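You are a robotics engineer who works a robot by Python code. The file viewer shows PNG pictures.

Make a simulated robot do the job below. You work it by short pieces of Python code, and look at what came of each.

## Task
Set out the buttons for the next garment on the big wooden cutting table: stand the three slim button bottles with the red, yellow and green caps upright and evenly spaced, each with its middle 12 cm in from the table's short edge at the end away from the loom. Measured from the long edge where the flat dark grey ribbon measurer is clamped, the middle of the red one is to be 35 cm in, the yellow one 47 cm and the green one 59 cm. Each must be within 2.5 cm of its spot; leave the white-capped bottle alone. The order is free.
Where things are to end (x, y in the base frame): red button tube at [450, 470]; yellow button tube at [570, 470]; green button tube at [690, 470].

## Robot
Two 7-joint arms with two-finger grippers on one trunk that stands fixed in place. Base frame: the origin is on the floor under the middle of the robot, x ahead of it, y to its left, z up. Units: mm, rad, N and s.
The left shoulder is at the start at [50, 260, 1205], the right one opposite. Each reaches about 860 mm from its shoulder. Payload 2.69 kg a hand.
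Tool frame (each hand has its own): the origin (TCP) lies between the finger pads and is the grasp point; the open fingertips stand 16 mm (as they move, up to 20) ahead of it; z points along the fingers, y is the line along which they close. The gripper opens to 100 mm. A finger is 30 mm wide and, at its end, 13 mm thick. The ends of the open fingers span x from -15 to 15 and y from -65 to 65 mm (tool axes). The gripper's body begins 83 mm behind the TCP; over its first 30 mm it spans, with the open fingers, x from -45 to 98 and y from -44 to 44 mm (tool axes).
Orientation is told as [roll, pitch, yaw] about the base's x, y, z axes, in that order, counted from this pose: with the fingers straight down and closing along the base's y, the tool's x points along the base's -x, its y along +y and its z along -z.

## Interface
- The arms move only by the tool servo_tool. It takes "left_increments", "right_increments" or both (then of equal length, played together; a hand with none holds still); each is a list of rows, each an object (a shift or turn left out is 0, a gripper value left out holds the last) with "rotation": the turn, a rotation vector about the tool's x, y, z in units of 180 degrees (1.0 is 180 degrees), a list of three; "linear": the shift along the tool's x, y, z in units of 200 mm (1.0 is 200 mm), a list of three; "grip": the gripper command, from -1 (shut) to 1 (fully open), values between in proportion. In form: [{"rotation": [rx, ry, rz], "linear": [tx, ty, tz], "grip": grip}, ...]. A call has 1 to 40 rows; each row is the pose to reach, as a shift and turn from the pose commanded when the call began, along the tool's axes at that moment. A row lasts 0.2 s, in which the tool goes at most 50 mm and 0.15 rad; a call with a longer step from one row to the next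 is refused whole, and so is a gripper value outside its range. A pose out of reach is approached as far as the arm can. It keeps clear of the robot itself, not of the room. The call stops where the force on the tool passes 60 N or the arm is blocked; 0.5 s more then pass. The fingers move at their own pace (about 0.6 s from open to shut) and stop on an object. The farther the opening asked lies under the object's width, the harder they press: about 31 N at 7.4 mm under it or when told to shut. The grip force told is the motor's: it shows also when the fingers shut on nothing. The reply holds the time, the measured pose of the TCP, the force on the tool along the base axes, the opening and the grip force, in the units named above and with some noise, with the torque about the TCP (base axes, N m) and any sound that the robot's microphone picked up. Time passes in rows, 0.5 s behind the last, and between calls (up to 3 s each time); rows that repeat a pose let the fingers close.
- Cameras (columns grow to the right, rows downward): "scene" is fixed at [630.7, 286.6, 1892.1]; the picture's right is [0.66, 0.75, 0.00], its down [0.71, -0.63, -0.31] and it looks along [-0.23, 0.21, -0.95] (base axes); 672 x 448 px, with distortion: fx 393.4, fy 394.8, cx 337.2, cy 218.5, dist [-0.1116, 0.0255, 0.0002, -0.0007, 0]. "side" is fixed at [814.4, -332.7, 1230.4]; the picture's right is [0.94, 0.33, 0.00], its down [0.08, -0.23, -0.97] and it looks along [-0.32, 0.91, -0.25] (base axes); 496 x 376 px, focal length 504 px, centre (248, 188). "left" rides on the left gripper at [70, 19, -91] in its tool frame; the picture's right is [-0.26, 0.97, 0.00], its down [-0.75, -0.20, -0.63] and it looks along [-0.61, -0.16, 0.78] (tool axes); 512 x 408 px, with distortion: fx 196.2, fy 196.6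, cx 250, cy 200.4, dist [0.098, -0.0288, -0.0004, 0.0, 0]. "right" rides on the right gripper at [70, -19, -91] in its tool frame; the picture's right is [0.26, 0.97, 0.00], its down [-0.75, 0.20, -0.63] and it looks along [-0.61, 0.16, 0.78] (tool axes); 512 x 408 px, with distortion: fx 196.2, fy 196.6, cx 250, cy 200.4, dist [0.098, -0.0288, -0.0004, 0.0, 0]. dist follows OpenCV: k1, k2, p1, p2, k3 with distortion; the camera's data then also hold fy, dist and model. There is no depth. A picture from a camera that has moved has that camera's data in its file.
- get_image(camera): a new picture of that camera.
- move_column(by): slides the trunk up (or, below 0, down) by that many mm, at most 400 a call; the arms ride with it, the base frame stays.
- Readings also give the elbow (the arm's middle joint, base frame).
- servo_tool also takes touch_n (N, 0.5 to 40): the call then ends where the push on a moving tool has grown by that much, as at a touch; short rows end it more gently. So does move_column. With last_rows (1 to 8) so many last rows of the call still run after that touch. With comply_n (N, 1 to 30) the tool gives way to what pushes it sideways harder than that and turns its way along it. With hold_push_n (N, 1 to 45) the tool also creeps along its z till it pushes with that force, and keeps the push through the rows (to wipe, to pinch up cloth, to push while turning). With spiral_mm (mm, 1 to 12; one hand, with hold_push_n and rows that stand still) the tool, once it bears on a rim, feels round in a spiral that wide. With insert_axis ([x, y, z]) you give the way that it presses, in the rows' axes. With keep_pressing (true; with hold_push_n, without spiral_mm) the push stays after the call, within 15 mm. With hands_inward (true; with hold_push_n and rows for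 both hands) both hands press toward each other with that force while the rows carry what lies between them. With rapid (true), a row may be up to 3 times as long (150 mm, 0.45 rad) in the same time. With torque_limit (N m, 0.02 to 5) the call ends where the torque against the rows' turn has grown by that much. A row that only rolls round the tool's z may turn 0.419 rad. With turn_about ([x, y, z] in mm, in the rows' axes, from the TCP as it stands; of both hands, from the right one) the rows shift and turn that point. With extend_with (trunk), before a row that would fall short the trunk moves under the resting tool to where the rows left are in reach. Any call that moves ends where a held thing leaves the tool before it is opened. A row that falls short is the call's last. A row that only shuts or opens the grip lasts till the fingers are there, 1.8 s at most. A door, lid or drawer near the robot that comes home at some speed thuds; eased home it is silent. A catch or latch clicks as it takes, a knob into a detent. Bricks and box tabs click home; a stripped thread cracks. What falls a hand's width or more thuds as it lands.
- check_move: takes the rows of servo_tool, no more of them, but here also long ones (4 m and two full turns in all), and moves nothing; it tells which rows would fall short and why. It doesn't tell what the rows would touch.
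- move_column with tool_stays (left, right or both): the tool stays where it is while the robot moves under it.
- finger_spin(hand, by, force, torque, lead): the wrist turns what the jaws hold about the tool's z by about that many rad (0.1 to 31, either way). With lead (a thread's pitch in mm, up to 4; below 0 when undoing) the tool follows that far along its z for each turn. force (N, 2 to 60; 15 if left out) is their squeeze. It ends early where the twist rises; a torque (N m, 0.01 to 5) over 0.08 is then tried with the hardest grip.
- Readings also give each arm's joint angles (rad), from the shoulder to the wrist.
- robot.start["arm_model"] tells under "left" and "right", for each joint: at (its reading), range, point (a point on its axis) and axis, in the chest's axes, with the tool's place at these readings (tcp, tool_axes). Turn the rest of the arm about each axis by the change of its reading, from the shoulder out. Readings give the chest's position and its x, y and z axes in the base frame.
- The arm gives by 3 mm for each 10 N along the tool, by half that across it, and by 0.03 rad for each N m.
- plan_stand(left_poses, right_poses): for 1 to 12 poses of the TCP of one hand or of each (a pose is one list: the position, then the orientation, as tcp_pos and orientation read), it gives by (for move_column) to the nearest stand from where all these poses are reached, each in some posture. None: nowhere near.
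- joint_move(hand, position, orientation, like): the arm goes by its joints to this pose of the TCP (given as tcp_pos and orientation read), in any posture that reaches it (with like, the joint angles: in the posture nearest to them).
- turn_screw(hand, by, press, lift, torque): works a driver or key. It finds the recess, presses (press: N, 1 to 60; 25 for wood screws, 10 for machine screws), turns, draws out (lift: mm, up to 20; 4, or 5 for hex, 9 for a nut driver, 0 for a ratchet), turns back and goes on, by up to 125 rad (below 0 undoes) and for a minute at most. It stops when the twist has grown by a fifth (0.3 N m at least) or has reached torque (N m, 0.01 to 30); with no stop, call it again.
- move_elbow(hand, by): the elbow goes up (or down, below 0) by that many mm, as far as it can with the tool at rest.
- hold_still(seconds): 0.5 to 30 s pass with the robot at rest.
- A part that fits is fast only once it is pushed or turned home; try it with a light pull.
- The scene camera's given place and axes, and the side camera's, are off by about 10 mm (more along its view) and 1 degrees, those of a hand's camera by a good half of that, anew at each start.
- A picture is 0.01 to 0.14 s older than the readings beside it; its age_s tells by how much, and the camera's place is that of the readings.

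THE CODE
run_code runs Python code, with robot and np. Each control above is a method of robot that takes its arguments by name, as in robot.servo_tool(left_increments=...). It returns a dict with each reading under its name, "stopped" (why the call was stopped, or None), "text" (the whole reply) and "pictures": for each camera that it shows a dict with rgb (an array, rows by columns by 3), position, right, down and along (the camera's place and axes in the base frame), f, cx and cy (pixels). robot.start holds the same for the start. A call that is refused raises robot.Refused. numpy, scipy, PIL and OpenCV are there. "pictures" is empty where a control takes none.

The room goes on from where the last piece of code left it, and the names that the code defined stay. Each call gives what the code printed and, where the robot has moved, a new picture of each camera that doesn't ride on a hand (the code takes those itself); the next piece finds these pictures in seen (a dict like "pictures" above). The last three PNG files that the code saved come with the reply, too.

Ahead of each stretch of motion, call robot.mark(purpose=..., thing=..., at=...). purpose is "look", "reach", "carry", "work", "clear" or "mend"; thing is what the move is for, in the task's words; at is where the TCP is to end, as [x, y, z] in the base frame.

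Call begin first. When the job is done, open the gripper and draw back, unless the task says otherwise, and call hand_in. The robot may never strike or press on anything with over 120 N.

Request:
begin()

```text
The code runs in /workdir/runs/start0.
time_s: 0.0
left_tcp_pos: [395.4, 470.3, 1162.3]
left_orientation: [-0.001, 0.0, 0.0]
left_ft_force: [0.1, -1.1, -0.2]
left_moment: [-0.01, 0.0, -0.02]
left_gripper_width: 99.9
left_gripper_force: 0.1
left_joint angles: [-0.127, 2.004, 0.295, 1.803, 2.023, -1.613, 0.333]
left_elbow: [84.4, 558.3, 1345.0]
right_tcp_pos: [437.2, 81.9, 1093.6]
right_orientation: [-0.001, 0.0, -0.002]
right_ft_force: [-0.6, 0.1, 0.0]
right_moment: [0.03, -0.01, 0.02]
right_gripper_width: 99.9
right_gripper_force: 0.0
right_joint angles: [1.637, -0.047, -1.365, 1.386, -1.543, 1.782, -1.698]
right_elbow: [376.5, -223.6, 1230.8]
trunk travel left (down, up): [-263.0, 60.0]
chest position: [0.5, 0.8, 1206.0]
chest axes: [[1.0, 0.0, 0.0], [0.0, 1.0, 0.0], [0.0, 0.0, 1.0]]
at 0 s; pictures: scene, side
```

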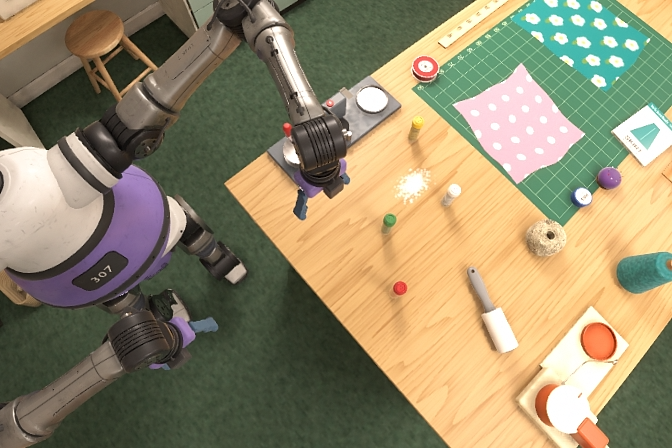

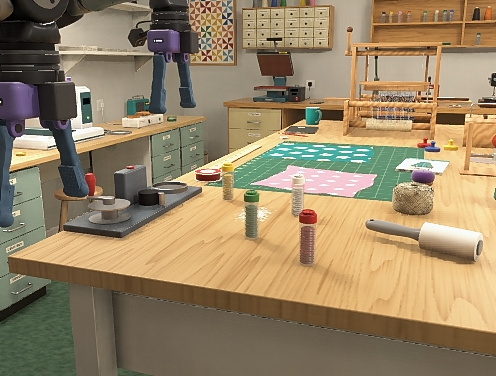

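```python
import cv2
from PIL import Image
print(robot.start.keys())
P=robot.start['pictures']
for k,v in P.items():
    print(k,{a:b for a,b in v.items() if a!='rgb'})
print(robot.start['arm_model'])
def save(rgb,name,crop=None,s=3):
    im=Image.fromarray(rgb)
    if crop: im=im.crop(crop)
    im=im.resize((int(im.width*s),int(im.height*s)),Image.BICUBIC); im.save(name)
save(P['scene']['rgb'],'a.png',(210,60,530,380),4)
save(P['side']['rgb'],'b.png',(0,130,496,376),3)
l=robot.get_image(camera='left'); print(l.keys()); 
save(l['pictures']['left']['rgb'],'c.png',None,2)
print({a:b for a,b in l['pictures']['left'].items() if a!='rgb'})
```

```text
dict_keys(['stopped', 'text', 'time_s', 'left_tcp_pos', 'left_orientation', 'left_ft_force', 'left_moment', 'left_gripper_width', 'left_gripper_force', 'left_joint angles', 'left_elbow', 'right_tcp_pos', 'right_orientation', 'right_ft_force', 'right_moment', 'right_gripper_width', 'right_gripper_force', 'right_joint angles', 'right_elbow', 'trunk travel left (down, up)', 'chest position', 'chest axes', 'pictures', 'arm_model'])
scene {'position': array([ 630.7,  286.6, 1892.1]), 'right': array([0.6624, 0.7491, 0.    ]), 'down': array([ 0.7121, -0.6297, -0.3106]), 'along': array([-0.2327,  0.2057, -0.9505]), 'f': 393.4, 'cx': 337.2, 'cy': 218.5, 'fy': 394.8, 'dist': array([-0.1116,  0.0255,  0.0002, -0.0007,  0.    ]), 'model': 'radial', 'age_s': 0.046}
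right {'position': array([ 367.7,   63.6, 1184.6]), 'right': array([-2.600e-01,  9.656e-01,  2.000e-04]), 'down': array([0.7491, 0.2017, 0.631 ]), 'along': array([ 0.6093,  0.1642, -0.7757]), 'f': 196.2, 'cx': 250.0, 'cy': 200.4, 'fy': 196.6, 'dist': array([ 0.098 , -0.0288, -0.0004,  0.    ,  0.    ]), 'model': 'radial', 'age_s': 0.018}
left {'position': array([ 328.2,  487.6, 1253.3]), 'right': array([2.582e-01, 9.662e-01, 3.000e-04]), 'down': array([ 0.7503, -0.2007,  0.6298]), 'along': array([ 0.6086, -0.1623, -0.7768]), 'f': 196.2, 'cx': 250.0, 'cy': 200.4, 'fy': 196.6, 'dist': array([ 0.098 , -0.0288, -0.0004,  0.    ,  0.    ]), 'model': 'radial', 'age_s': 0.026}
side {'position': array([ 814.4, -332.7, 1230.4]), 'right': array([0.9427, 0.3336, 0.    ]), 'down': array([ 0.0823, -0.2327, -0.9691]), 'along': array([-0.3232,  0.9136, -0.2468]), 'f': 503.5, 'cx': 248.0, 'cy': 188.0, 'age_s': 0.017}
{'left': {'at': [-0.12671, 2.00346, 0.29479, 1.80223, 2.02353, -1.61216, 0.33353], 'range': [[-1.15192, 2.96706], [-0.40143, 2.56563], [-2.56563, 2.56563], [0.03491, 2.51327], [-2.86234, 2.86234], [-2.00713, 2.00713], [-3.00197, 3.00197]], 'point': [[50.0, 191.4, 0.0], [50.0, 260.0, 0.0], [55.3, 349.9, 41.2], [87.1, 557.2, 140.1], [189.4, 540.8, 153.1], [394.8, 469.7, 162.1], [394.8, 469.7, 107.1]], 'axis': [[0.0, -1.0, 0.0], [0.992, 0.0, -0.1264], [-0.053, -0.9078, -0.416], [0.1784, 0.4012, -0.8984], [-0.9442, 0.3268, -0.0415], [-0.327, -0.945, 0.0], [-0.0001, 0.0, 1.0]], 'slides': [False, False, False, False, False, False, False], 'tcp': [394.8, 469.7, -42.9], 'tool_axes': [[-1.0, -0.0003, -0.0001], [-0.0003, 1.0, 0.0], [0.0001, 0.0, -1.0]]}, 'right': {'at': [1.63677, -0.04712, -1.36415, 1.38666, -1.54252, 1.7825, -1.69821], 'range': [[-1.15192, 2.96706], [-0.40143, 2.56563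], [-2.56563, 2.56563], [0.03491, 2.51327], [-2.86234, 2.86234], [-2.00713, 2.00713], [-3.00197, 3.00197]], 'point': [[50.0, -191.4, 0.0], [50.0, -260.0, 0.0], [148.7, -255.3, 6.5], [377.7, -224.9, 25.8], [410.3, -128.3, 47.8], [437.3, 82.7, 93.6], [437.3, 82.7, 38.6]], 'axis': [[0.0, -1.0, 0.0], [0.0659, 0.0, -0.9978], [0.9967, 0.047, 0.0658], [-0.0549, -0.2049, 0.9772], [0.1241, 0.9697, 0.2103], [-0.9919, 0.127, -0.0001], [0.0001, 0.0001, -1.0]], 'slides': [False, False, False, False, False, False, False], 'tcp': [437.3, 82.8, -111.4], 'tool_axes': [[-1.0, 0.0, -0.0001], [0.0, 1.0, 0.0001], [0.0001, 0.0001, -1.0]]}}
dict_keys(['stopped', 'text', 'taken', 'pictures'])
{'position': array([ 328.2,  487.6, 1253.3]), 'right': array([2.582e-01, 9.662e-01, 3.000e-04]), 'down': array([ 0.7503, -0.2007,  0.6298]), 'along': array([ 0.6086, -0.1623, -0.7768]), 'f': 196.2, 'cx': 250.0, 'cy': 200.4, 'fy': 196.6, 'dist': array([ 0.098 , -0.0288, -0.0004,  0.    ,  0.    ]), 'model': 'radial', 'age_s': 0.026}
at 0 s; pictures: a.png, b.png, c.png
```

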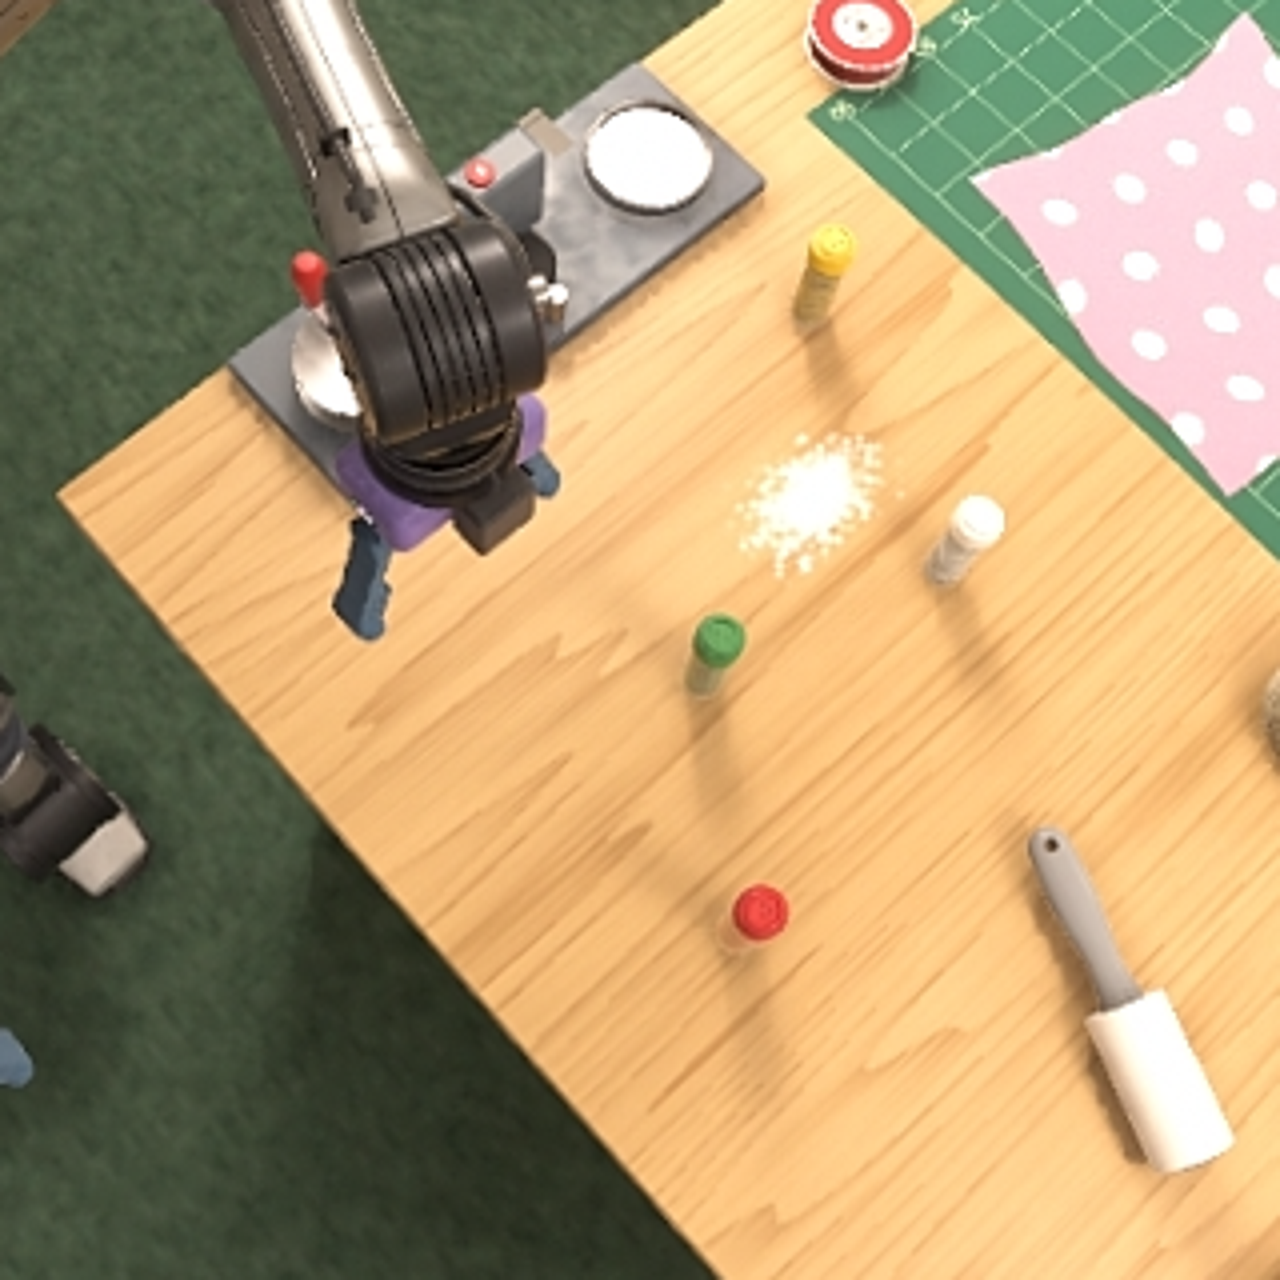

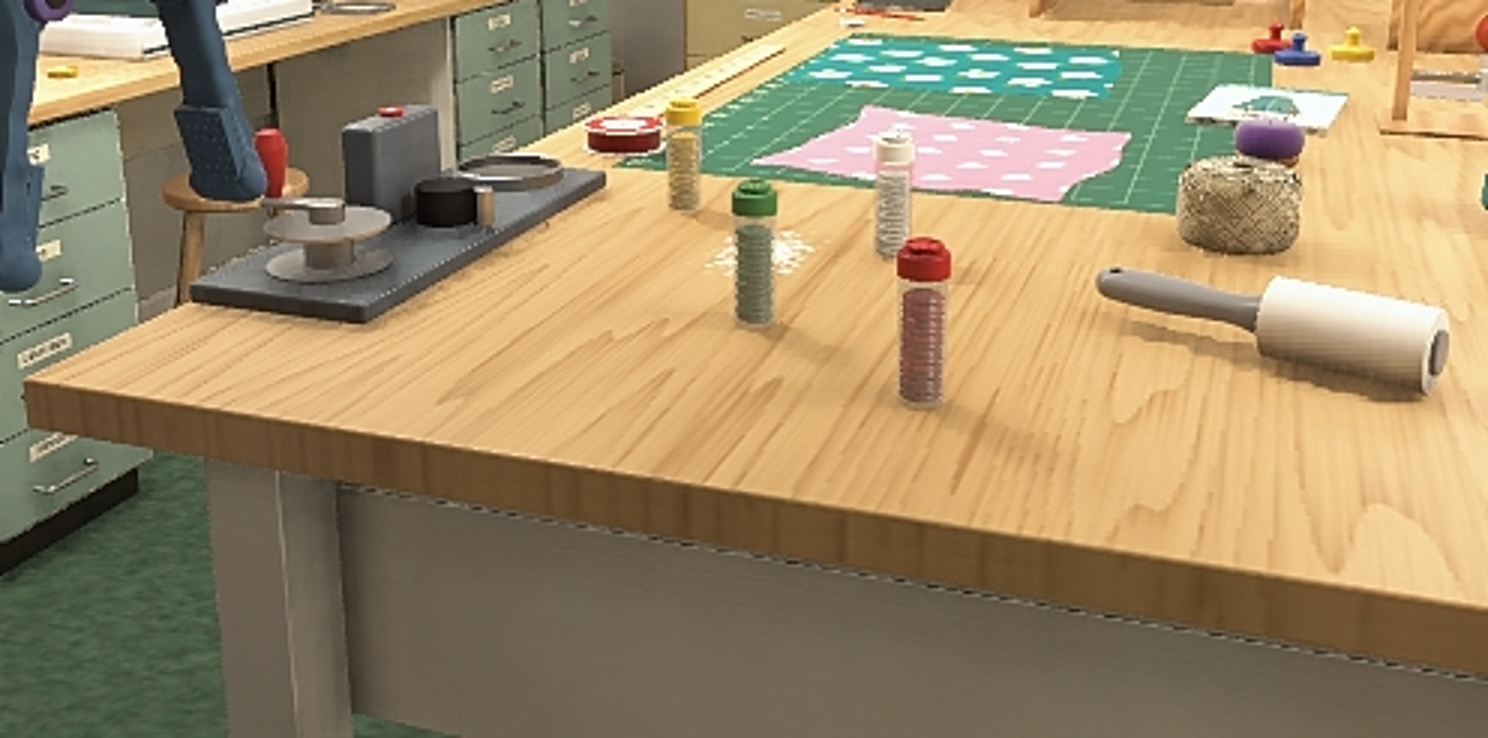

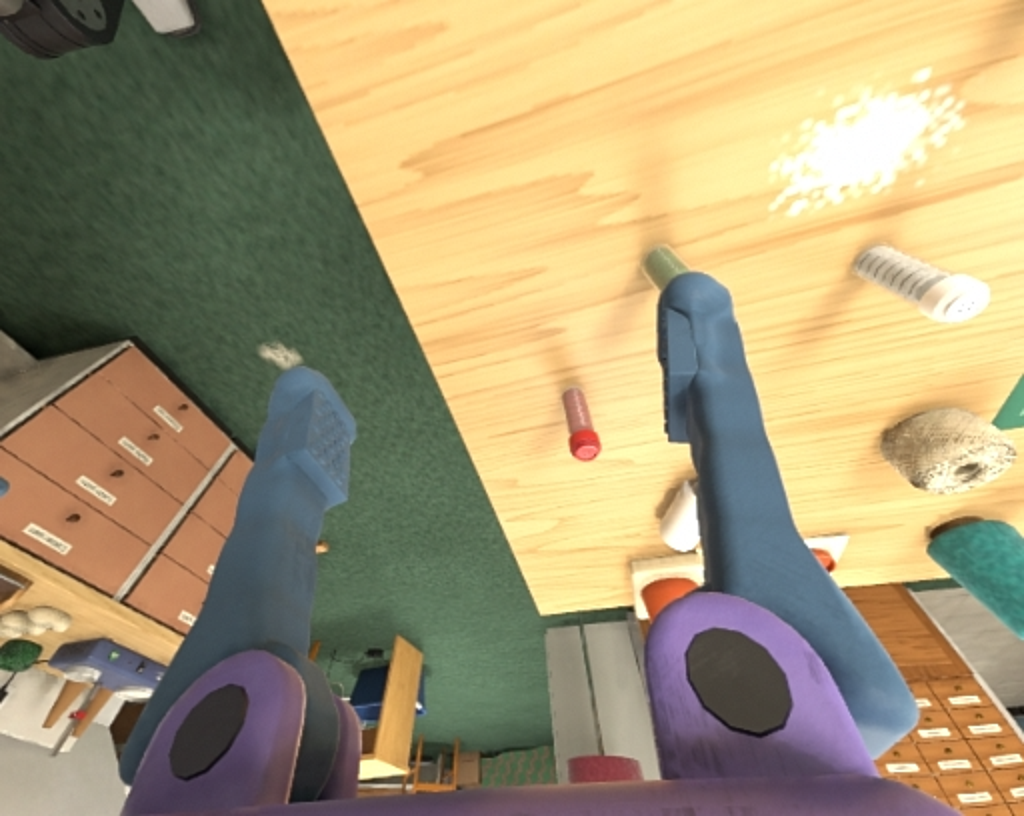

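```python
def ray(c,u,v):
    K=np.array([[c['f'],0,c['cx']],[0,c.get('fy',c['f']),c['cy']],[0,0,1.]])
    d=np.array(c.get('dist',np.zeros(5)),float)
    p=cv2.undistortPointsIter(np.array([[[u,v]]],float),K,d,None,None,(3,100,1e-9))[0,0]
    r=p[0]*np.array(c['right'])+p[1]*np.array(c['down'])+np.array(c['along'])
    return np.array(c['position'],float),r/np.linalg.norm(r)
def proj(c,X):
    X=np.array(X,float)-c['position']
    q=np.array([X@c['right'],X@c['down'],X@c['along']])
    K=np.array([[c['f'],0,c['cx']],[0,c.get('fy',c['f']),c['cy']],[0,0,1.]])
    d=np.array(c.get('dist',np.zeros(5)),float)
    return cv2.projectPoints(q.reshape(1,1,3),np.zeros(3),np.zeros(3),K,d)[0].ravel()
def tri(rs):
    A=np.zeros((3,3));b=np.zeros(3)
    for o,d in rs:
        M=np.eye(3)-np.outer(d,d);A+=M;b+=M@o
    X=np.linalg.solve(A,b)
    return X.round(1),[round(float(np.linalg.norm(np.cross(X-o,d))),1) for o,d in rs]
def onz(r,z):
    o,d=r;return (o+d*(z-o[2])/d[2]).round(1)
sc=lambda u,v:ray(P['scene'],210+(u+.5)/4-.5,60+(v+.5)/4-.5)
sd=lambda u,v:ray(P['side'],(u+.5)/3-.5,130+(v+.5)/3-.5)
lf=lambda u,v:ray(P['left'],(u+.5)/2-.5,(v+.5)/2-.5)
print('corner',tri([sc(57,493),sd(25,379)]))
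print('red top',tri([sc(762,910),sd(925,246)]),tri([sc(762,910),sd(925,246),lf(586,451)]))
print('red foot',tri([sc(742,935),sd(921,400)]),tri([sc(742,935),sd(921,400),lf(572,395)]))
print('green top',tri([sc(720,636),sd(755,186)]))
print('green foot',tri([sc(704,684),sd(755,320)]),tri([sc(704,684),sd(755,320),lf(659,261)]))
print('yellow top',tri([sc(833,245),sd(683,102)]))
print('yellow foot',tri([sc(811,309),sd(684,207)]))
print('white top',tri([sc(979,518),sd(895,138)]),tri([sc(979,518),sd(895,138),lf(964,302)]))
print('white foot',tri([sc(945,570),sd(891,252)]),tri([sc(945,570),sd(891,252),lf(868,262)]))
save(P['right']['rgb'],'c.png',None,2)
```

```text
corner (array([ 98.1, 339.7, 879.6]), [6.2, 6.2])
red top (array([632.1, 484.2, 976.6]), [2.8, 2.8]) (array([631.5, 490.7, 973.8]), [6.8, 2.2, 5.6])
red foot (array([633.8, 483.6, 882.3]), [1.7, 1.7]) (array([633.4, 489.9, 879. ]), [6.1, 1.0, 5.5])
green top (array([494.8, 581.9, 976.3]), [2.9, 2.9])
green foot (array([496.8, 580.1, 883.1]), [1.8, 1.8]) (array([495.3, 588. , 880.3]), [7.4, 0.7, 7.3])
yellow top (array([344.8, 832.5, 974.7]), [1.6, 1.6])
yellow foot (array([342.9, 836.9, 881.1]), [1.7, 1.7])
white top (array([546.5, 761.1, 974.1]), [1.8, 1.8]) (array([544.9, 766.6, 973.3]), [5.0, 2.2, 5.2])
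white foot (array([547.2, 761.1, 883.5]), [0.3, 0.3]) (array([546.7, 765. , 883.5]), [3.6, 1.2, 4.5])
at 0 s; pictures: c.png
```

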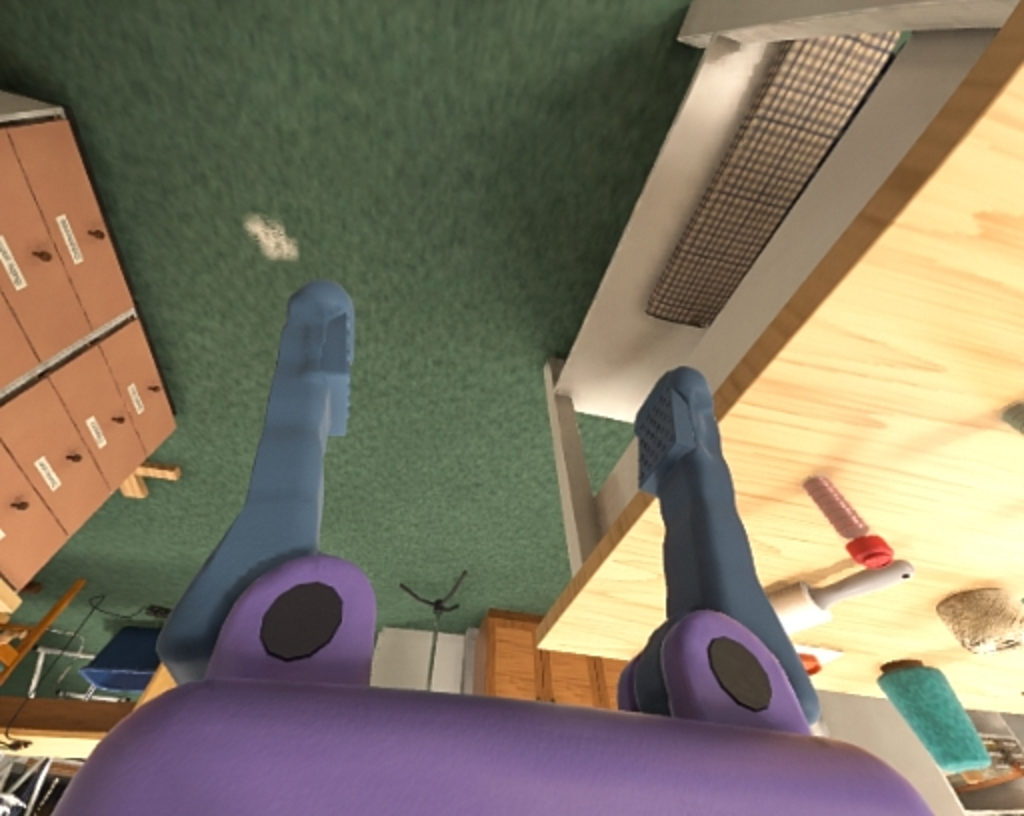

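```python
def avg(cam,n=6):
    L=[robot.get_image(camera=cam)['pictures'][cam] for _ in range(n)]
    c=dict(L[-1]); c['rgb']=np.mean([x['rgb'].astype(float) for x in L],0).round().astype(np.uint8); return c
A={k:avg(k) for k in ['scene','side','left','right']}
save(A['side']['rgb'],'a.png',(0,0,220,240),5)
save(A['side']['rgb'],'b.png',(210,150,330,275),10)
save(A['left']['rgb'],'c.png',(260,100,510,250),5)
from scipy.spatial.transform import Rotation as Rot
R0=np.diag([-1.,1,-1])
def Rof(o): return Rot.from_euler('xyz',o).as_matrix()@R0
for nm,p,yaw in [('red',[632,490,950],.3),('redT',[450,470,950],.3),('green',[495,588,950],.5),('greenT',[690,470,950],.3),('yel',[344,840,950],1.0),('yelT',[570,470,950],.7)]:
    print(nm,[robot.plan_stand(left_poses=[p+[0,-np.radians(t),yaw]]).get('by') for t in (0,10,15,20,25)])
print(Rof([0,-.35,.3]))
```

```text
red [None, 0.0, 0.0, 0.0, 0.0]
redT [0.0, 0.0, 0.0, 0.0, 0.0]
green [0.0, 0.0, 0.0, 0.0, 0.0]
greenT [None, None, None, 0.0, 0.0]
yel [None, 0.0, 0.0, 0.0, 0.0]
yelT [0.0, 0.0, 0.0, 0.0, 0.0]
[[-0.89741703 -0.29552021  0.32758279]
 [-0.27760362  0.95533649  0.10133323]
 [-0.34289781  0.         -0.93937271]]
at 0 s; pictures: scene, side, a.png, b.png, c.png
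```

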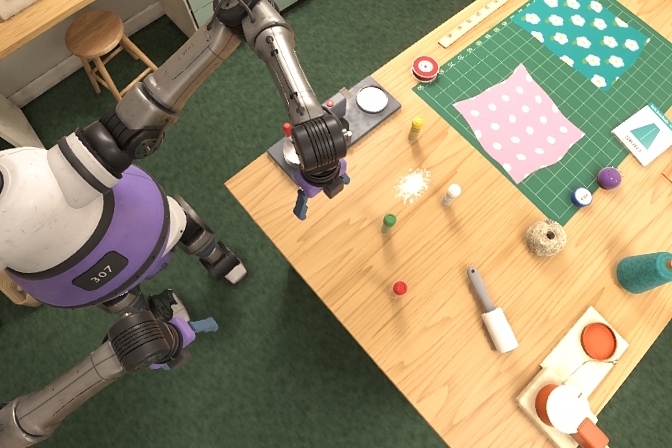

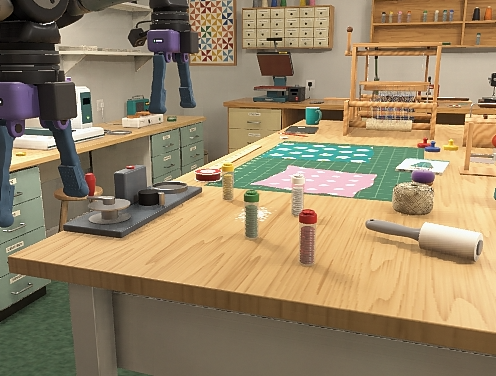

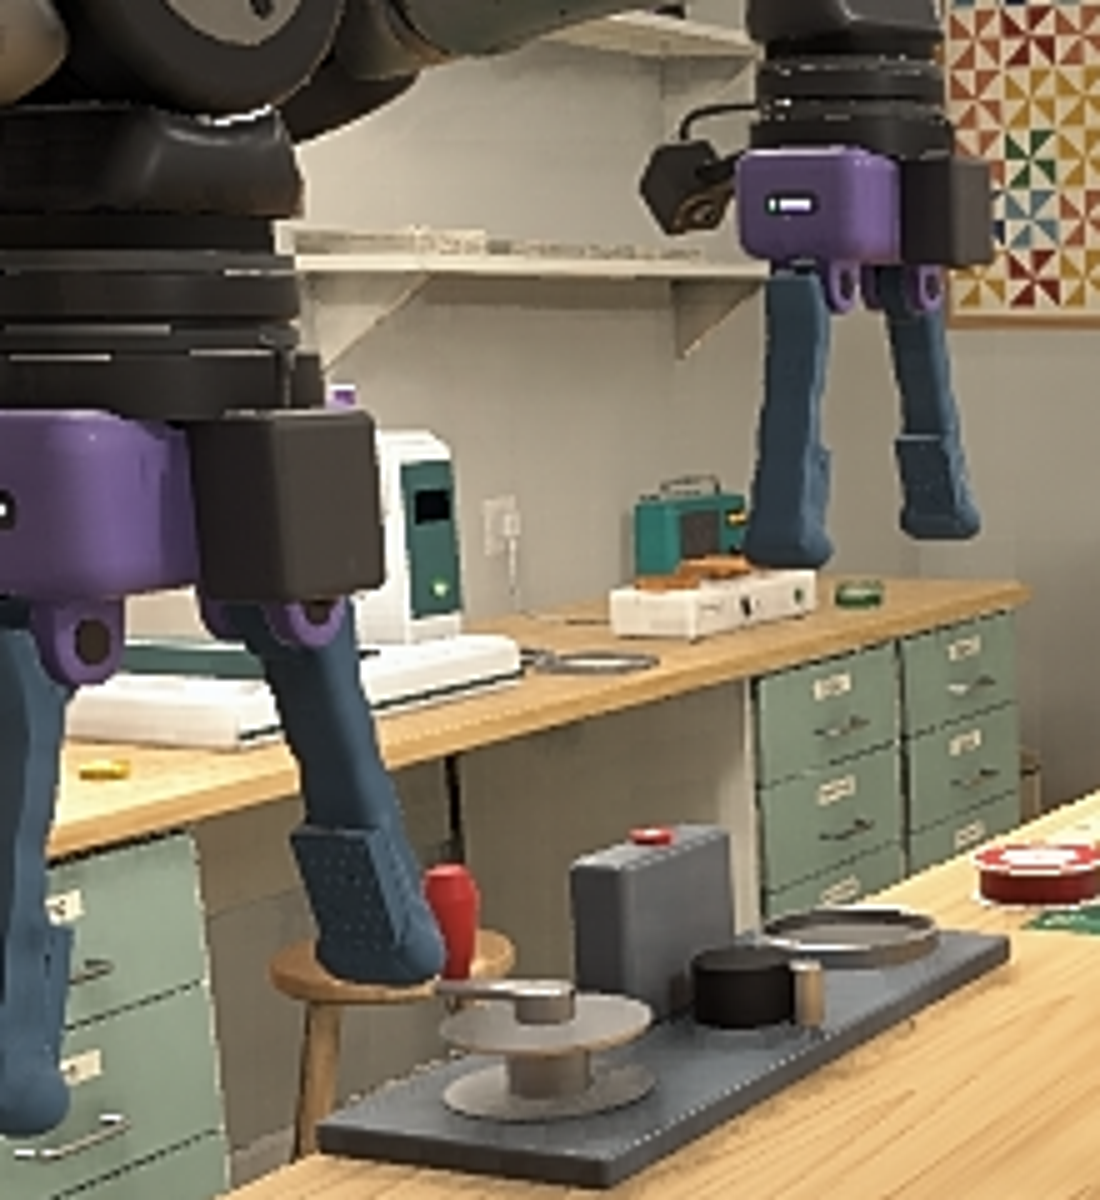

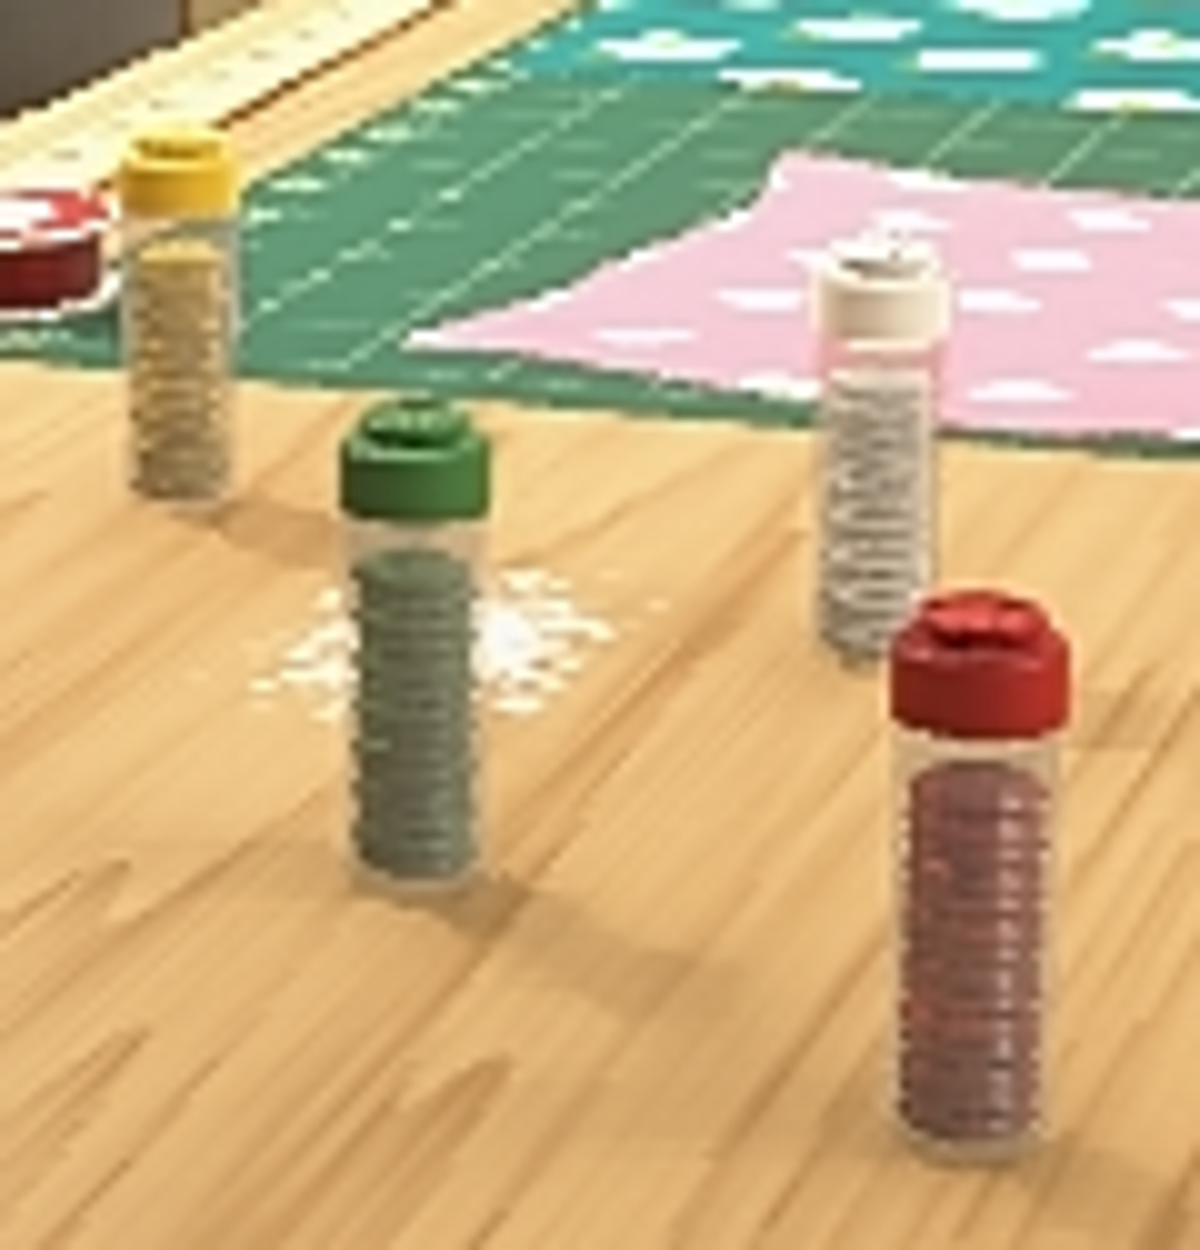

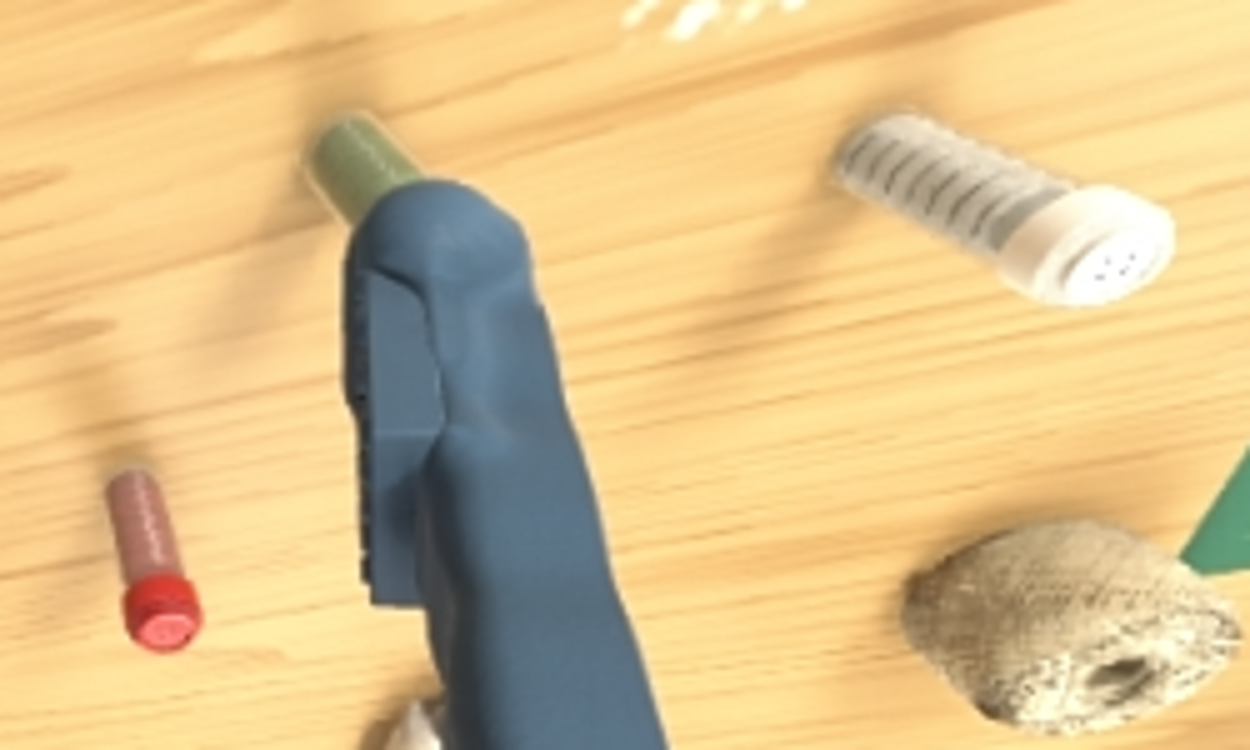

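```python
from scipy.optimize import least_squares
def z2p(x0,y0,s): return lambda u,v:(x0+(u+.5)/s-.5,y0+(v+.5)/s-.5)
pS=z2p(210,60,4); pD=z2p(210,150,10); pD3=z2p(0,130,3); pL=z2p(260,100,5); p2=z2p(0,0,2)
cams={'scene':A['scene'],'side':A['side'],'L0':A['left'],'R0':A['right']}
grp={'scene':0,'side':1,'L0':2,'R0':3}
obs=[('scene','red','t',pS(762,910)),('scene','green','t',pS(721,634)),('scene','yellow','t',pS(834,242)),('scene','white','t',pS(981,516)),
('side','red','t',pD(982,610)),('side','green','t',pD(415,414)),('side','yellow','t',pD(178,136)),('side','white','t',pD(884,248)),
('side','red','b',pD(968,1138)),('side','green','b',pD(417,872)),('side','yellow','b',pD(182,494)),('side','white','b',pD(872,652)),
('L0','red','t',pL(166,630)),('L0','white','t',pL(1115,266)),('R0','red','t',p2(879,560)),
('scene','corner','b',pS(57,493)),('side','corner','b',pD3(25,379))]
edges=[('scene',pS(718,1278)),('scene',pS(330,818)),('side',pD3(1487,609)),('side',pD3(700,485)),('L0',p2(261,0)),('L0',p2(540,614)),('R0',p2(537,648)),('R0',p2(1022,66))]
names=['red','green','yellow','white']
def adj(c,d):
    c=dict(c); M=np.array([c['right'],c['down'],c['along']]).T
    c['position']=c['position']+M@d[:3]; M=M@Rot.from_rotvec(d[3:]).as_matrix()
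    c['right'],c['down'],c['along']=M.T; return c
def res(x):
    D=x[:24].reshape(4,6); zt,h=x[24:26]; xy=dict(zip(names,x[26:].reshape(-1,2))); xy['corner']=np.array([100,350.])
    C={k:adj(c,D[grp[k]]) for k,c in cams.items()}
    r=[]
    for k,n,w,p in obs: r+=list((proj(C[k],[*xy[n],zt+(h if w=='t' else 0)])-p)/0.5)
    for k,p in edges:
        o,d=ray(C[k],*p); X=o+d*(zt-o[2])/d[2]; r.append(np.sign(X[1]-350)*np.linalg.norm(proj(C[k],[X[0],350,zt])-p)/0.8)
    for i in range(4):
        s=1 if i<2 else .55
        r+=list(D[i,:3]/(8*s))+list(D[i,3:]/(0.012*s))
    return np.array(r)
x0=np.r_[np.zeros(24),880,95,632,490,495,588,344,840,546,765]
S=least_squares(res,x0,x_scale='jac'); X=S.x
sig=np.sqrt(np.diag(np.linalg.inv(S.jac.T@S.jac)))
print(X[:24].reshape(4,6).round(3)); print(X[24:].round(1),sig[24:].round(1)); print(S.fun.round(1))
```

```text
[[ 4.990e+00 -2.510e+00  5.789e+00  4.000e-03  9.000e-03 -1.200e-02]
 [-3.500e-02 -1.437e+00  2.376e+00 -0.000e+00  2.000e-03  1.000e-03]
 [ 3.025e+00 -1.891e+00 -9.000e-03 -1.000e-03  4.000e-03 -2.000e-03]
 [-4.650e+00  1.127e+00 -2.137e+00 -1.000e-03 -2.000e-03  4.000e-03]]
[877.2  97.4 632.3 500.9 493.8 598.5 342.5 849.6 546.  778.8] [4.2 0.9 3.  1.5 2.4 2.2 2.3 3.9 2.7 3.5]
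[-0.2 -0.2 -0.  -0.1  0.2 -0.1 -0.1  0.3  0.1  0.8  0.3  0.3 -0.1 -0.6
 -0.  -0.  -0.2 -1.  -0.2 -0.  -0.1  0.9  0.4 -0.2 -0.3  0.7 -0.1 -0.4
  0.2  0.4  0.   0.2 -0.1 -0.1 -0.7  0.5 -0.   0.  -0.5 -0.4  0.7  0.3
  0.6 -0.3  0.7  0.3  0.8 -1.  -0.  -0.2  0.3 -0.   0.2  0.1  0.7 -0.4
 -0.  -0.1  0.6 -0.3 -1.1  0.3 -0.5 -0.2 -0.3  0.6]
at 0 s; pictures: none, as the robot has not moved
```

```python
from scipy.spatial.transform import Slerp
from scipy.interpolate import BSpline
st={'p':np.array([395.1,470.2,1162.6]),'R':Rof([0,0,0]),'g':1.0}
def rows_for(pts,Rend=None,g=None,vmax=42,rot=(0,1),gs=(0,1),nmin=3):
    p0,Ra,g0=st['p'],st['R'],st['g']
    Rend=Ra if Rend is None else Rend; g=g0 if g is None else g
    C=np.array([p0]+[np.array(p,float) for p in pts]); k=min(2,len(C)-1)
    t=np.r_[[0]*k,np.linspace(0,1,len(C)-k+1),[1]*k]
    Q=BSpline(t,C,k)(np.linspace(0,1,400)); s=np.r_[0,np.cumsum(np.linalg.norm(np.diff(Q,axis=0),axis=1))]
    rv=Rot.from_matrix(Ra.T@Rend).as_rotvec()
    n=max(nmin,int(np.ceil(1.5*s[-1]/vmax)),int(np.ceil(1.5*np.linalg.norm(rv)/(rot[1]-rot[0])/0.13)))
    rows=[]
    for i in range(1,n+1):
        u=i/n; u=u*u*(3-2*u)
        p=np.array([np.interp(u*s[-1],s,Q[:,j]) for j in range(3)])
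        a=np.clip((u-rot[0])/(rot[1]-rot[0]),0,1); b=np.clip((u-gs[0])/(gs[1]-gs[0]),0,1)
        rows.append({'linear':(Ra.T@(p-p0)/200).tolist(),'rotation':(rv*a/np.pi).tolist(),'grip':float(g0+(g-g0)*b)})
    return rows,{'p':C[-1],'R':Rend,'g':g}
def show(r):
    print({k:r[k] for k in r if k.startswith('left_') or k in('stopped','time_s','chest position') or 'sound' in k})
def run(rows,end,**kw):
    r=robot.servo_tool(left_increments=rows,**kw); st.update(end); show(r)
    if r['stopped']: print(r['text']); st['p']=np.array(r['left_tcp_pos'],float)
    return r
Rr=Rof([0,-np.radians(18),0.38]); Gr=np.array([632.3,500.9,936])
pre=Gr-80*Rr[:,2]
rows,end=rows_for([pre-70*Rr[:,2],pre],Rr,0.5,rot=(0,.9))
ck=robot.check_move(left_increments=rows); print(len(rows),ck['text'])
```

```text
10 every row is in reach
at 0 s; pictures: scene, side
```

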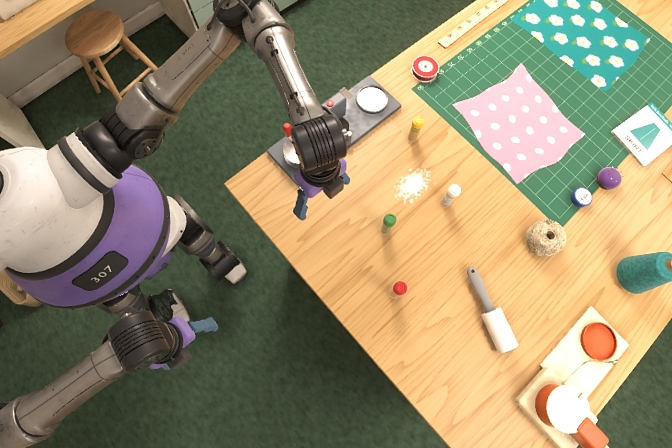

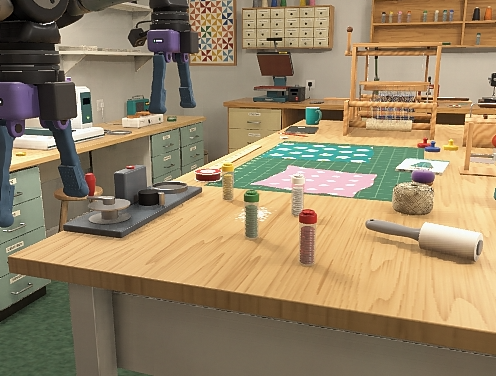

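```python
robot.mark(purpose='reach',thing='red button tube',at=Gr.tolist())
r=run(rows,end)
def overlay(c,pts,name,crop=None,s=2):
    im=Image.fromarray(c['rgb']); crop=crop or (0,0,im.width,im.height); im=im.crop(crop)
    im=np.array(im.resize((im.width*s,im.height*s),Image.BICUBIC))
    for p in pts:
        u,v=proj(c,p); cv2.drawMarker(im,(int(round((u-crop[0]+.5)*s-.5)),int(round((v-crop[1]+.5)*s-.5))),(0,0,255),cv2.MARKER_CROSS,9,1)
    Image.fromarray(im).save(name)
L1=avg('left',4)
def pts_of(X): return [[*q,X[24]+dz] for q in X[26:34].reshape(-1,2) for dz in (0,X[25])]
overlay(adj(L1,X[12:18]),pts_of(X),'a.png')
overlay(adj(L1,X[12:18]),pts_of(X),'b.png',(190,70,340,220),7)
```

```text
{'stopped': None, 'time_s': 2.4, 'left_tcp_pos': [608.3, 492.5, 1011.5], 'left_orientation': [-0.003, -0.313, 0.383], 'left_ft_force': [-1.5, 0.6, -0.1], 'left_moment': [-0.06, 0.0, 0.0], 'left_gripper_width': 75.7, 'left_gripper_force': 0.0, 'left_joint angles': [-0.963, 2.34, 0.487, 1.295, 1.993, -0.887, 0.614], 'left_elbow': [253.3, 490.5, 1324.9], 'chest position': [0.6, 0.8, 1206.0]}
at 2 s; pictures: scene, side, a.png, b.png
```

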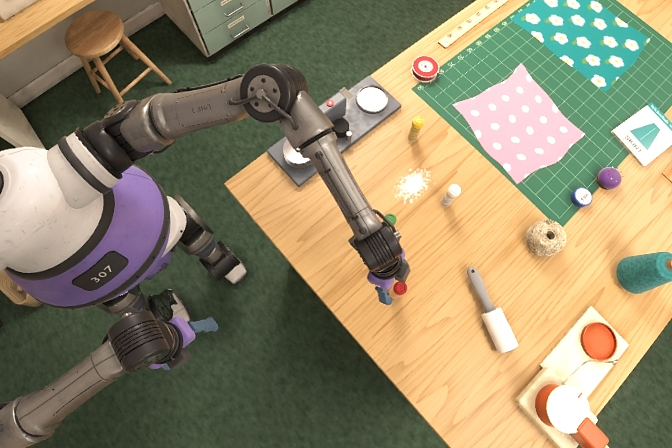

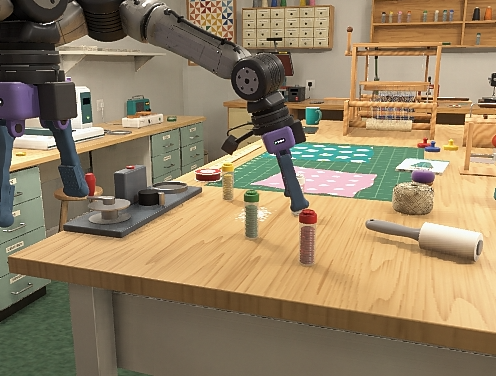

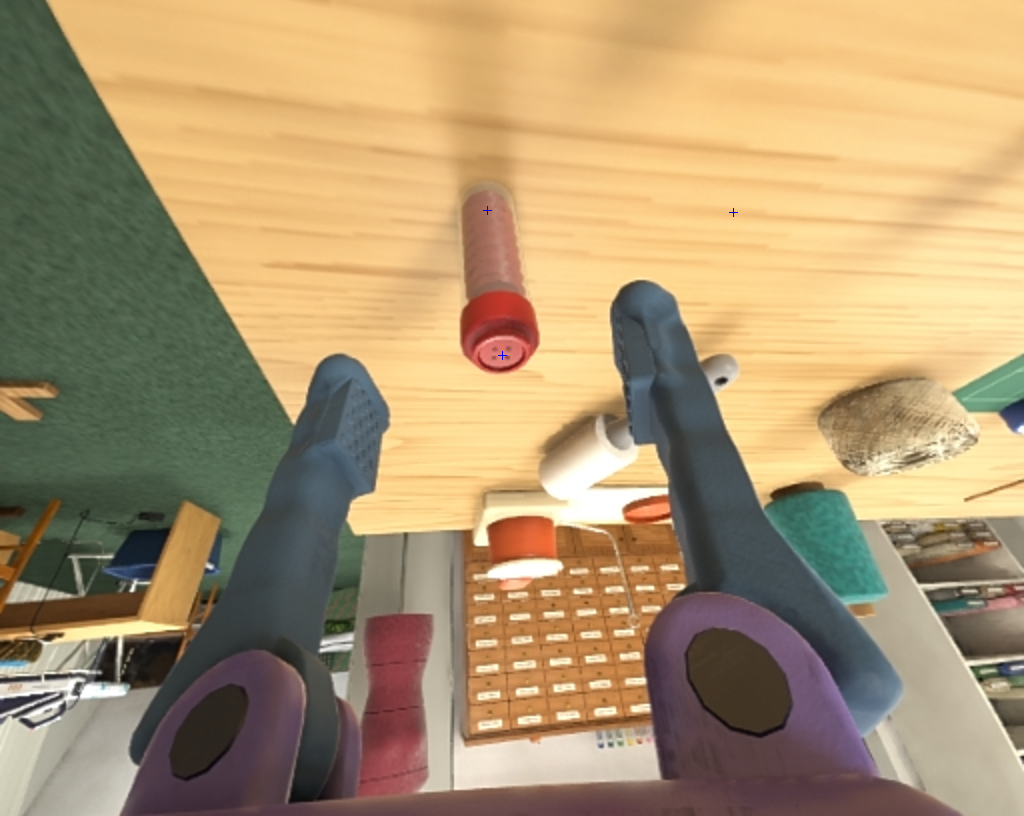

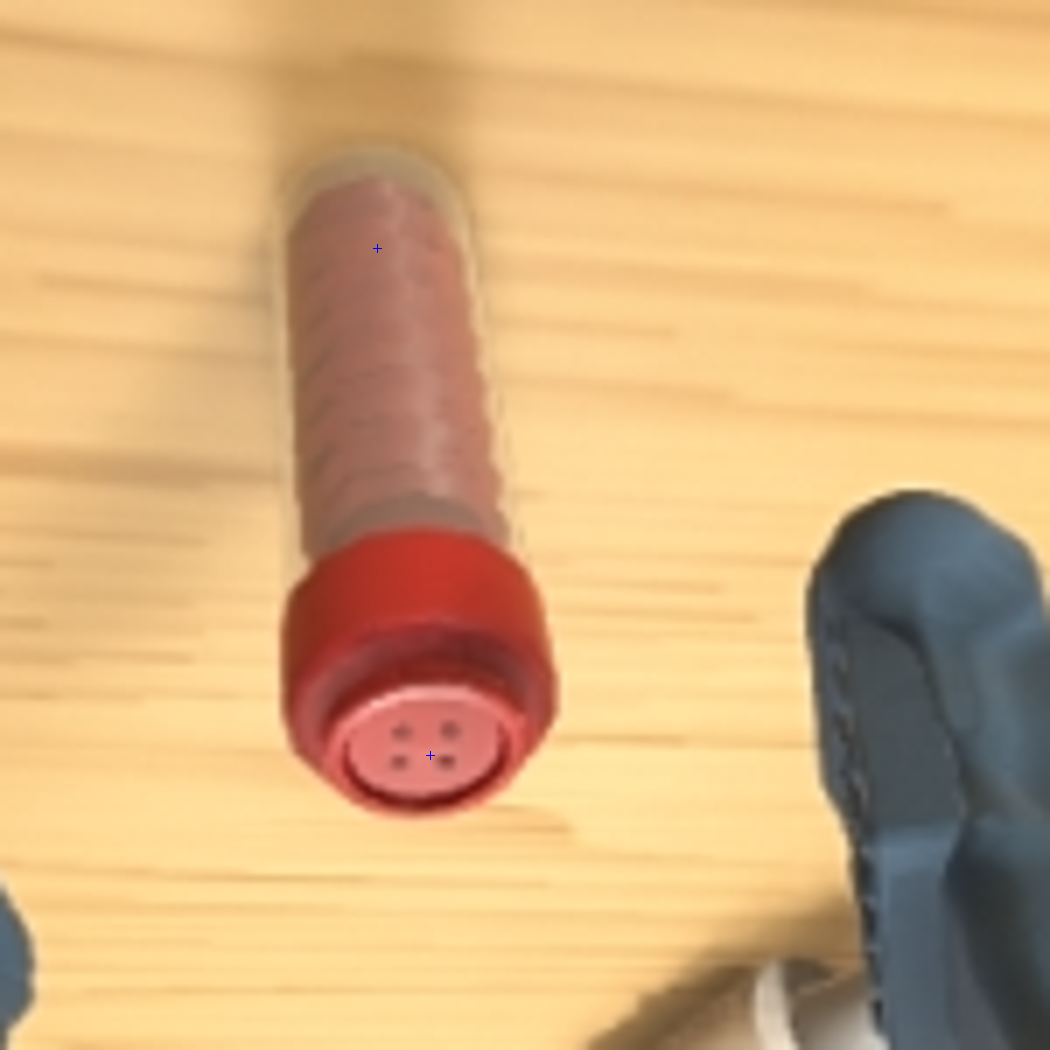

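```python
cams['L1']=L1; grp['L1']=2
pz=z2p(190,70,7)
obs+=[('L1','red','t',pz(424,744)),('L1','red','b',pz(375,243))]
edges+=[('L1',p2(47,0)),('L1',p2(353,535))]
S=least_squares(res,X,x_scale='jac'); X=S.x
print(X[12:18].round(3),X[24:].round(1))
Rm=Rof(r['left_orientation']); pm=np.array(r['left_tcp_pos'])
for c in (L1,adj(L1,X[12:18])):
  for a,b,xp in [((209,732),(738,681),20),((374,491),(640,443),-10)]:
    out=[]
    for q in (a,b):
        o,d=ray(c,*p2(*q)); o=Rm.T@(o-pm); d=Rm.T@d; out.append((o+d*(xp-o[0])/d[0]).round(1))
    print(out,(out[0]+out[1])/2)
```

```text
[ 3.991e+00 -9.380e-01  1.596e+00  2.000e-03  4.000e-03 -3.000e-03] [876.6  97.1 632.6 501.4 494.1 598.9 342.7 850.  546.4 779.1]
[array([ 20. , -30.4, -76.5]), array([ 20. ,  25.3, -76.4])] [ 20.    -2.55 -76.45]
[array([-10. , -41.6, -18.9]), array([-10. ,  31.3, -18.9])] [-10.    -5.15 -18.9 ]
[array([ 20. , -24.9, -75. ]), array([ 20. ,  29.1, -74.9])] [ 20.     2.1  -74.95]
[array([-10. , -36.2, -18.1]), array([-10. ,  35.4, -17.9])] [-10.   -0.4 -18. ]
at 2 s; pictures: none, as the robot has not moved
```

```python
Gr=np.array([633.0,501.0,936])
robot.mark(purpose='reach',thing='red button tube',at=Gr.tolist())
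def grasp_rows(G):
    rows,end=rows_for([G],None,0.05,vmax=30)
    for g in (-0.2,-0.42,-0.62): rows.append({**rows[-1],'grip':g})
    end['g']=-0.62
    return rows,end
rows,end=grasp_rows(Gr)
ck=robot.check_move(left_increments=rows); print(ck['text'])
if 'every row' in ck['text']:
    r=run(rows,end); rg=r
    L2=avg('left',2); save(L2['rgb'],'a.png',None,2)
    save(avg('side',2)['rgb'],'b.png',(200,130,360,290),6)
```

```text
every row is in reach
{'stopped': None, 'time_s': 5.1, 'left_tcp_pos': [631.5, 500.8, 934.9], 'left_orientation': [0.003, -0.316, 0.38], 'left_ft_force': [0.4, 0.3, 0.7], 'left_mean force': [0.15, -0.38, 0.25], 'left_moment': [0.02, 0.01, -0.01], 'left_gripper_width': 29.0, 'left_gripper_force': 26.2, 'left_joint angles': [-1.157, 2.466, 0.384, 1.126, 2.203, -0.709, 0.494], 'left_elbow': [300.9, 461.1, 1294.1], 'chest position': [-1.3, 0.5, 1204.0]}
at 5 s; pictures: scene, side, a.png, b.png
```

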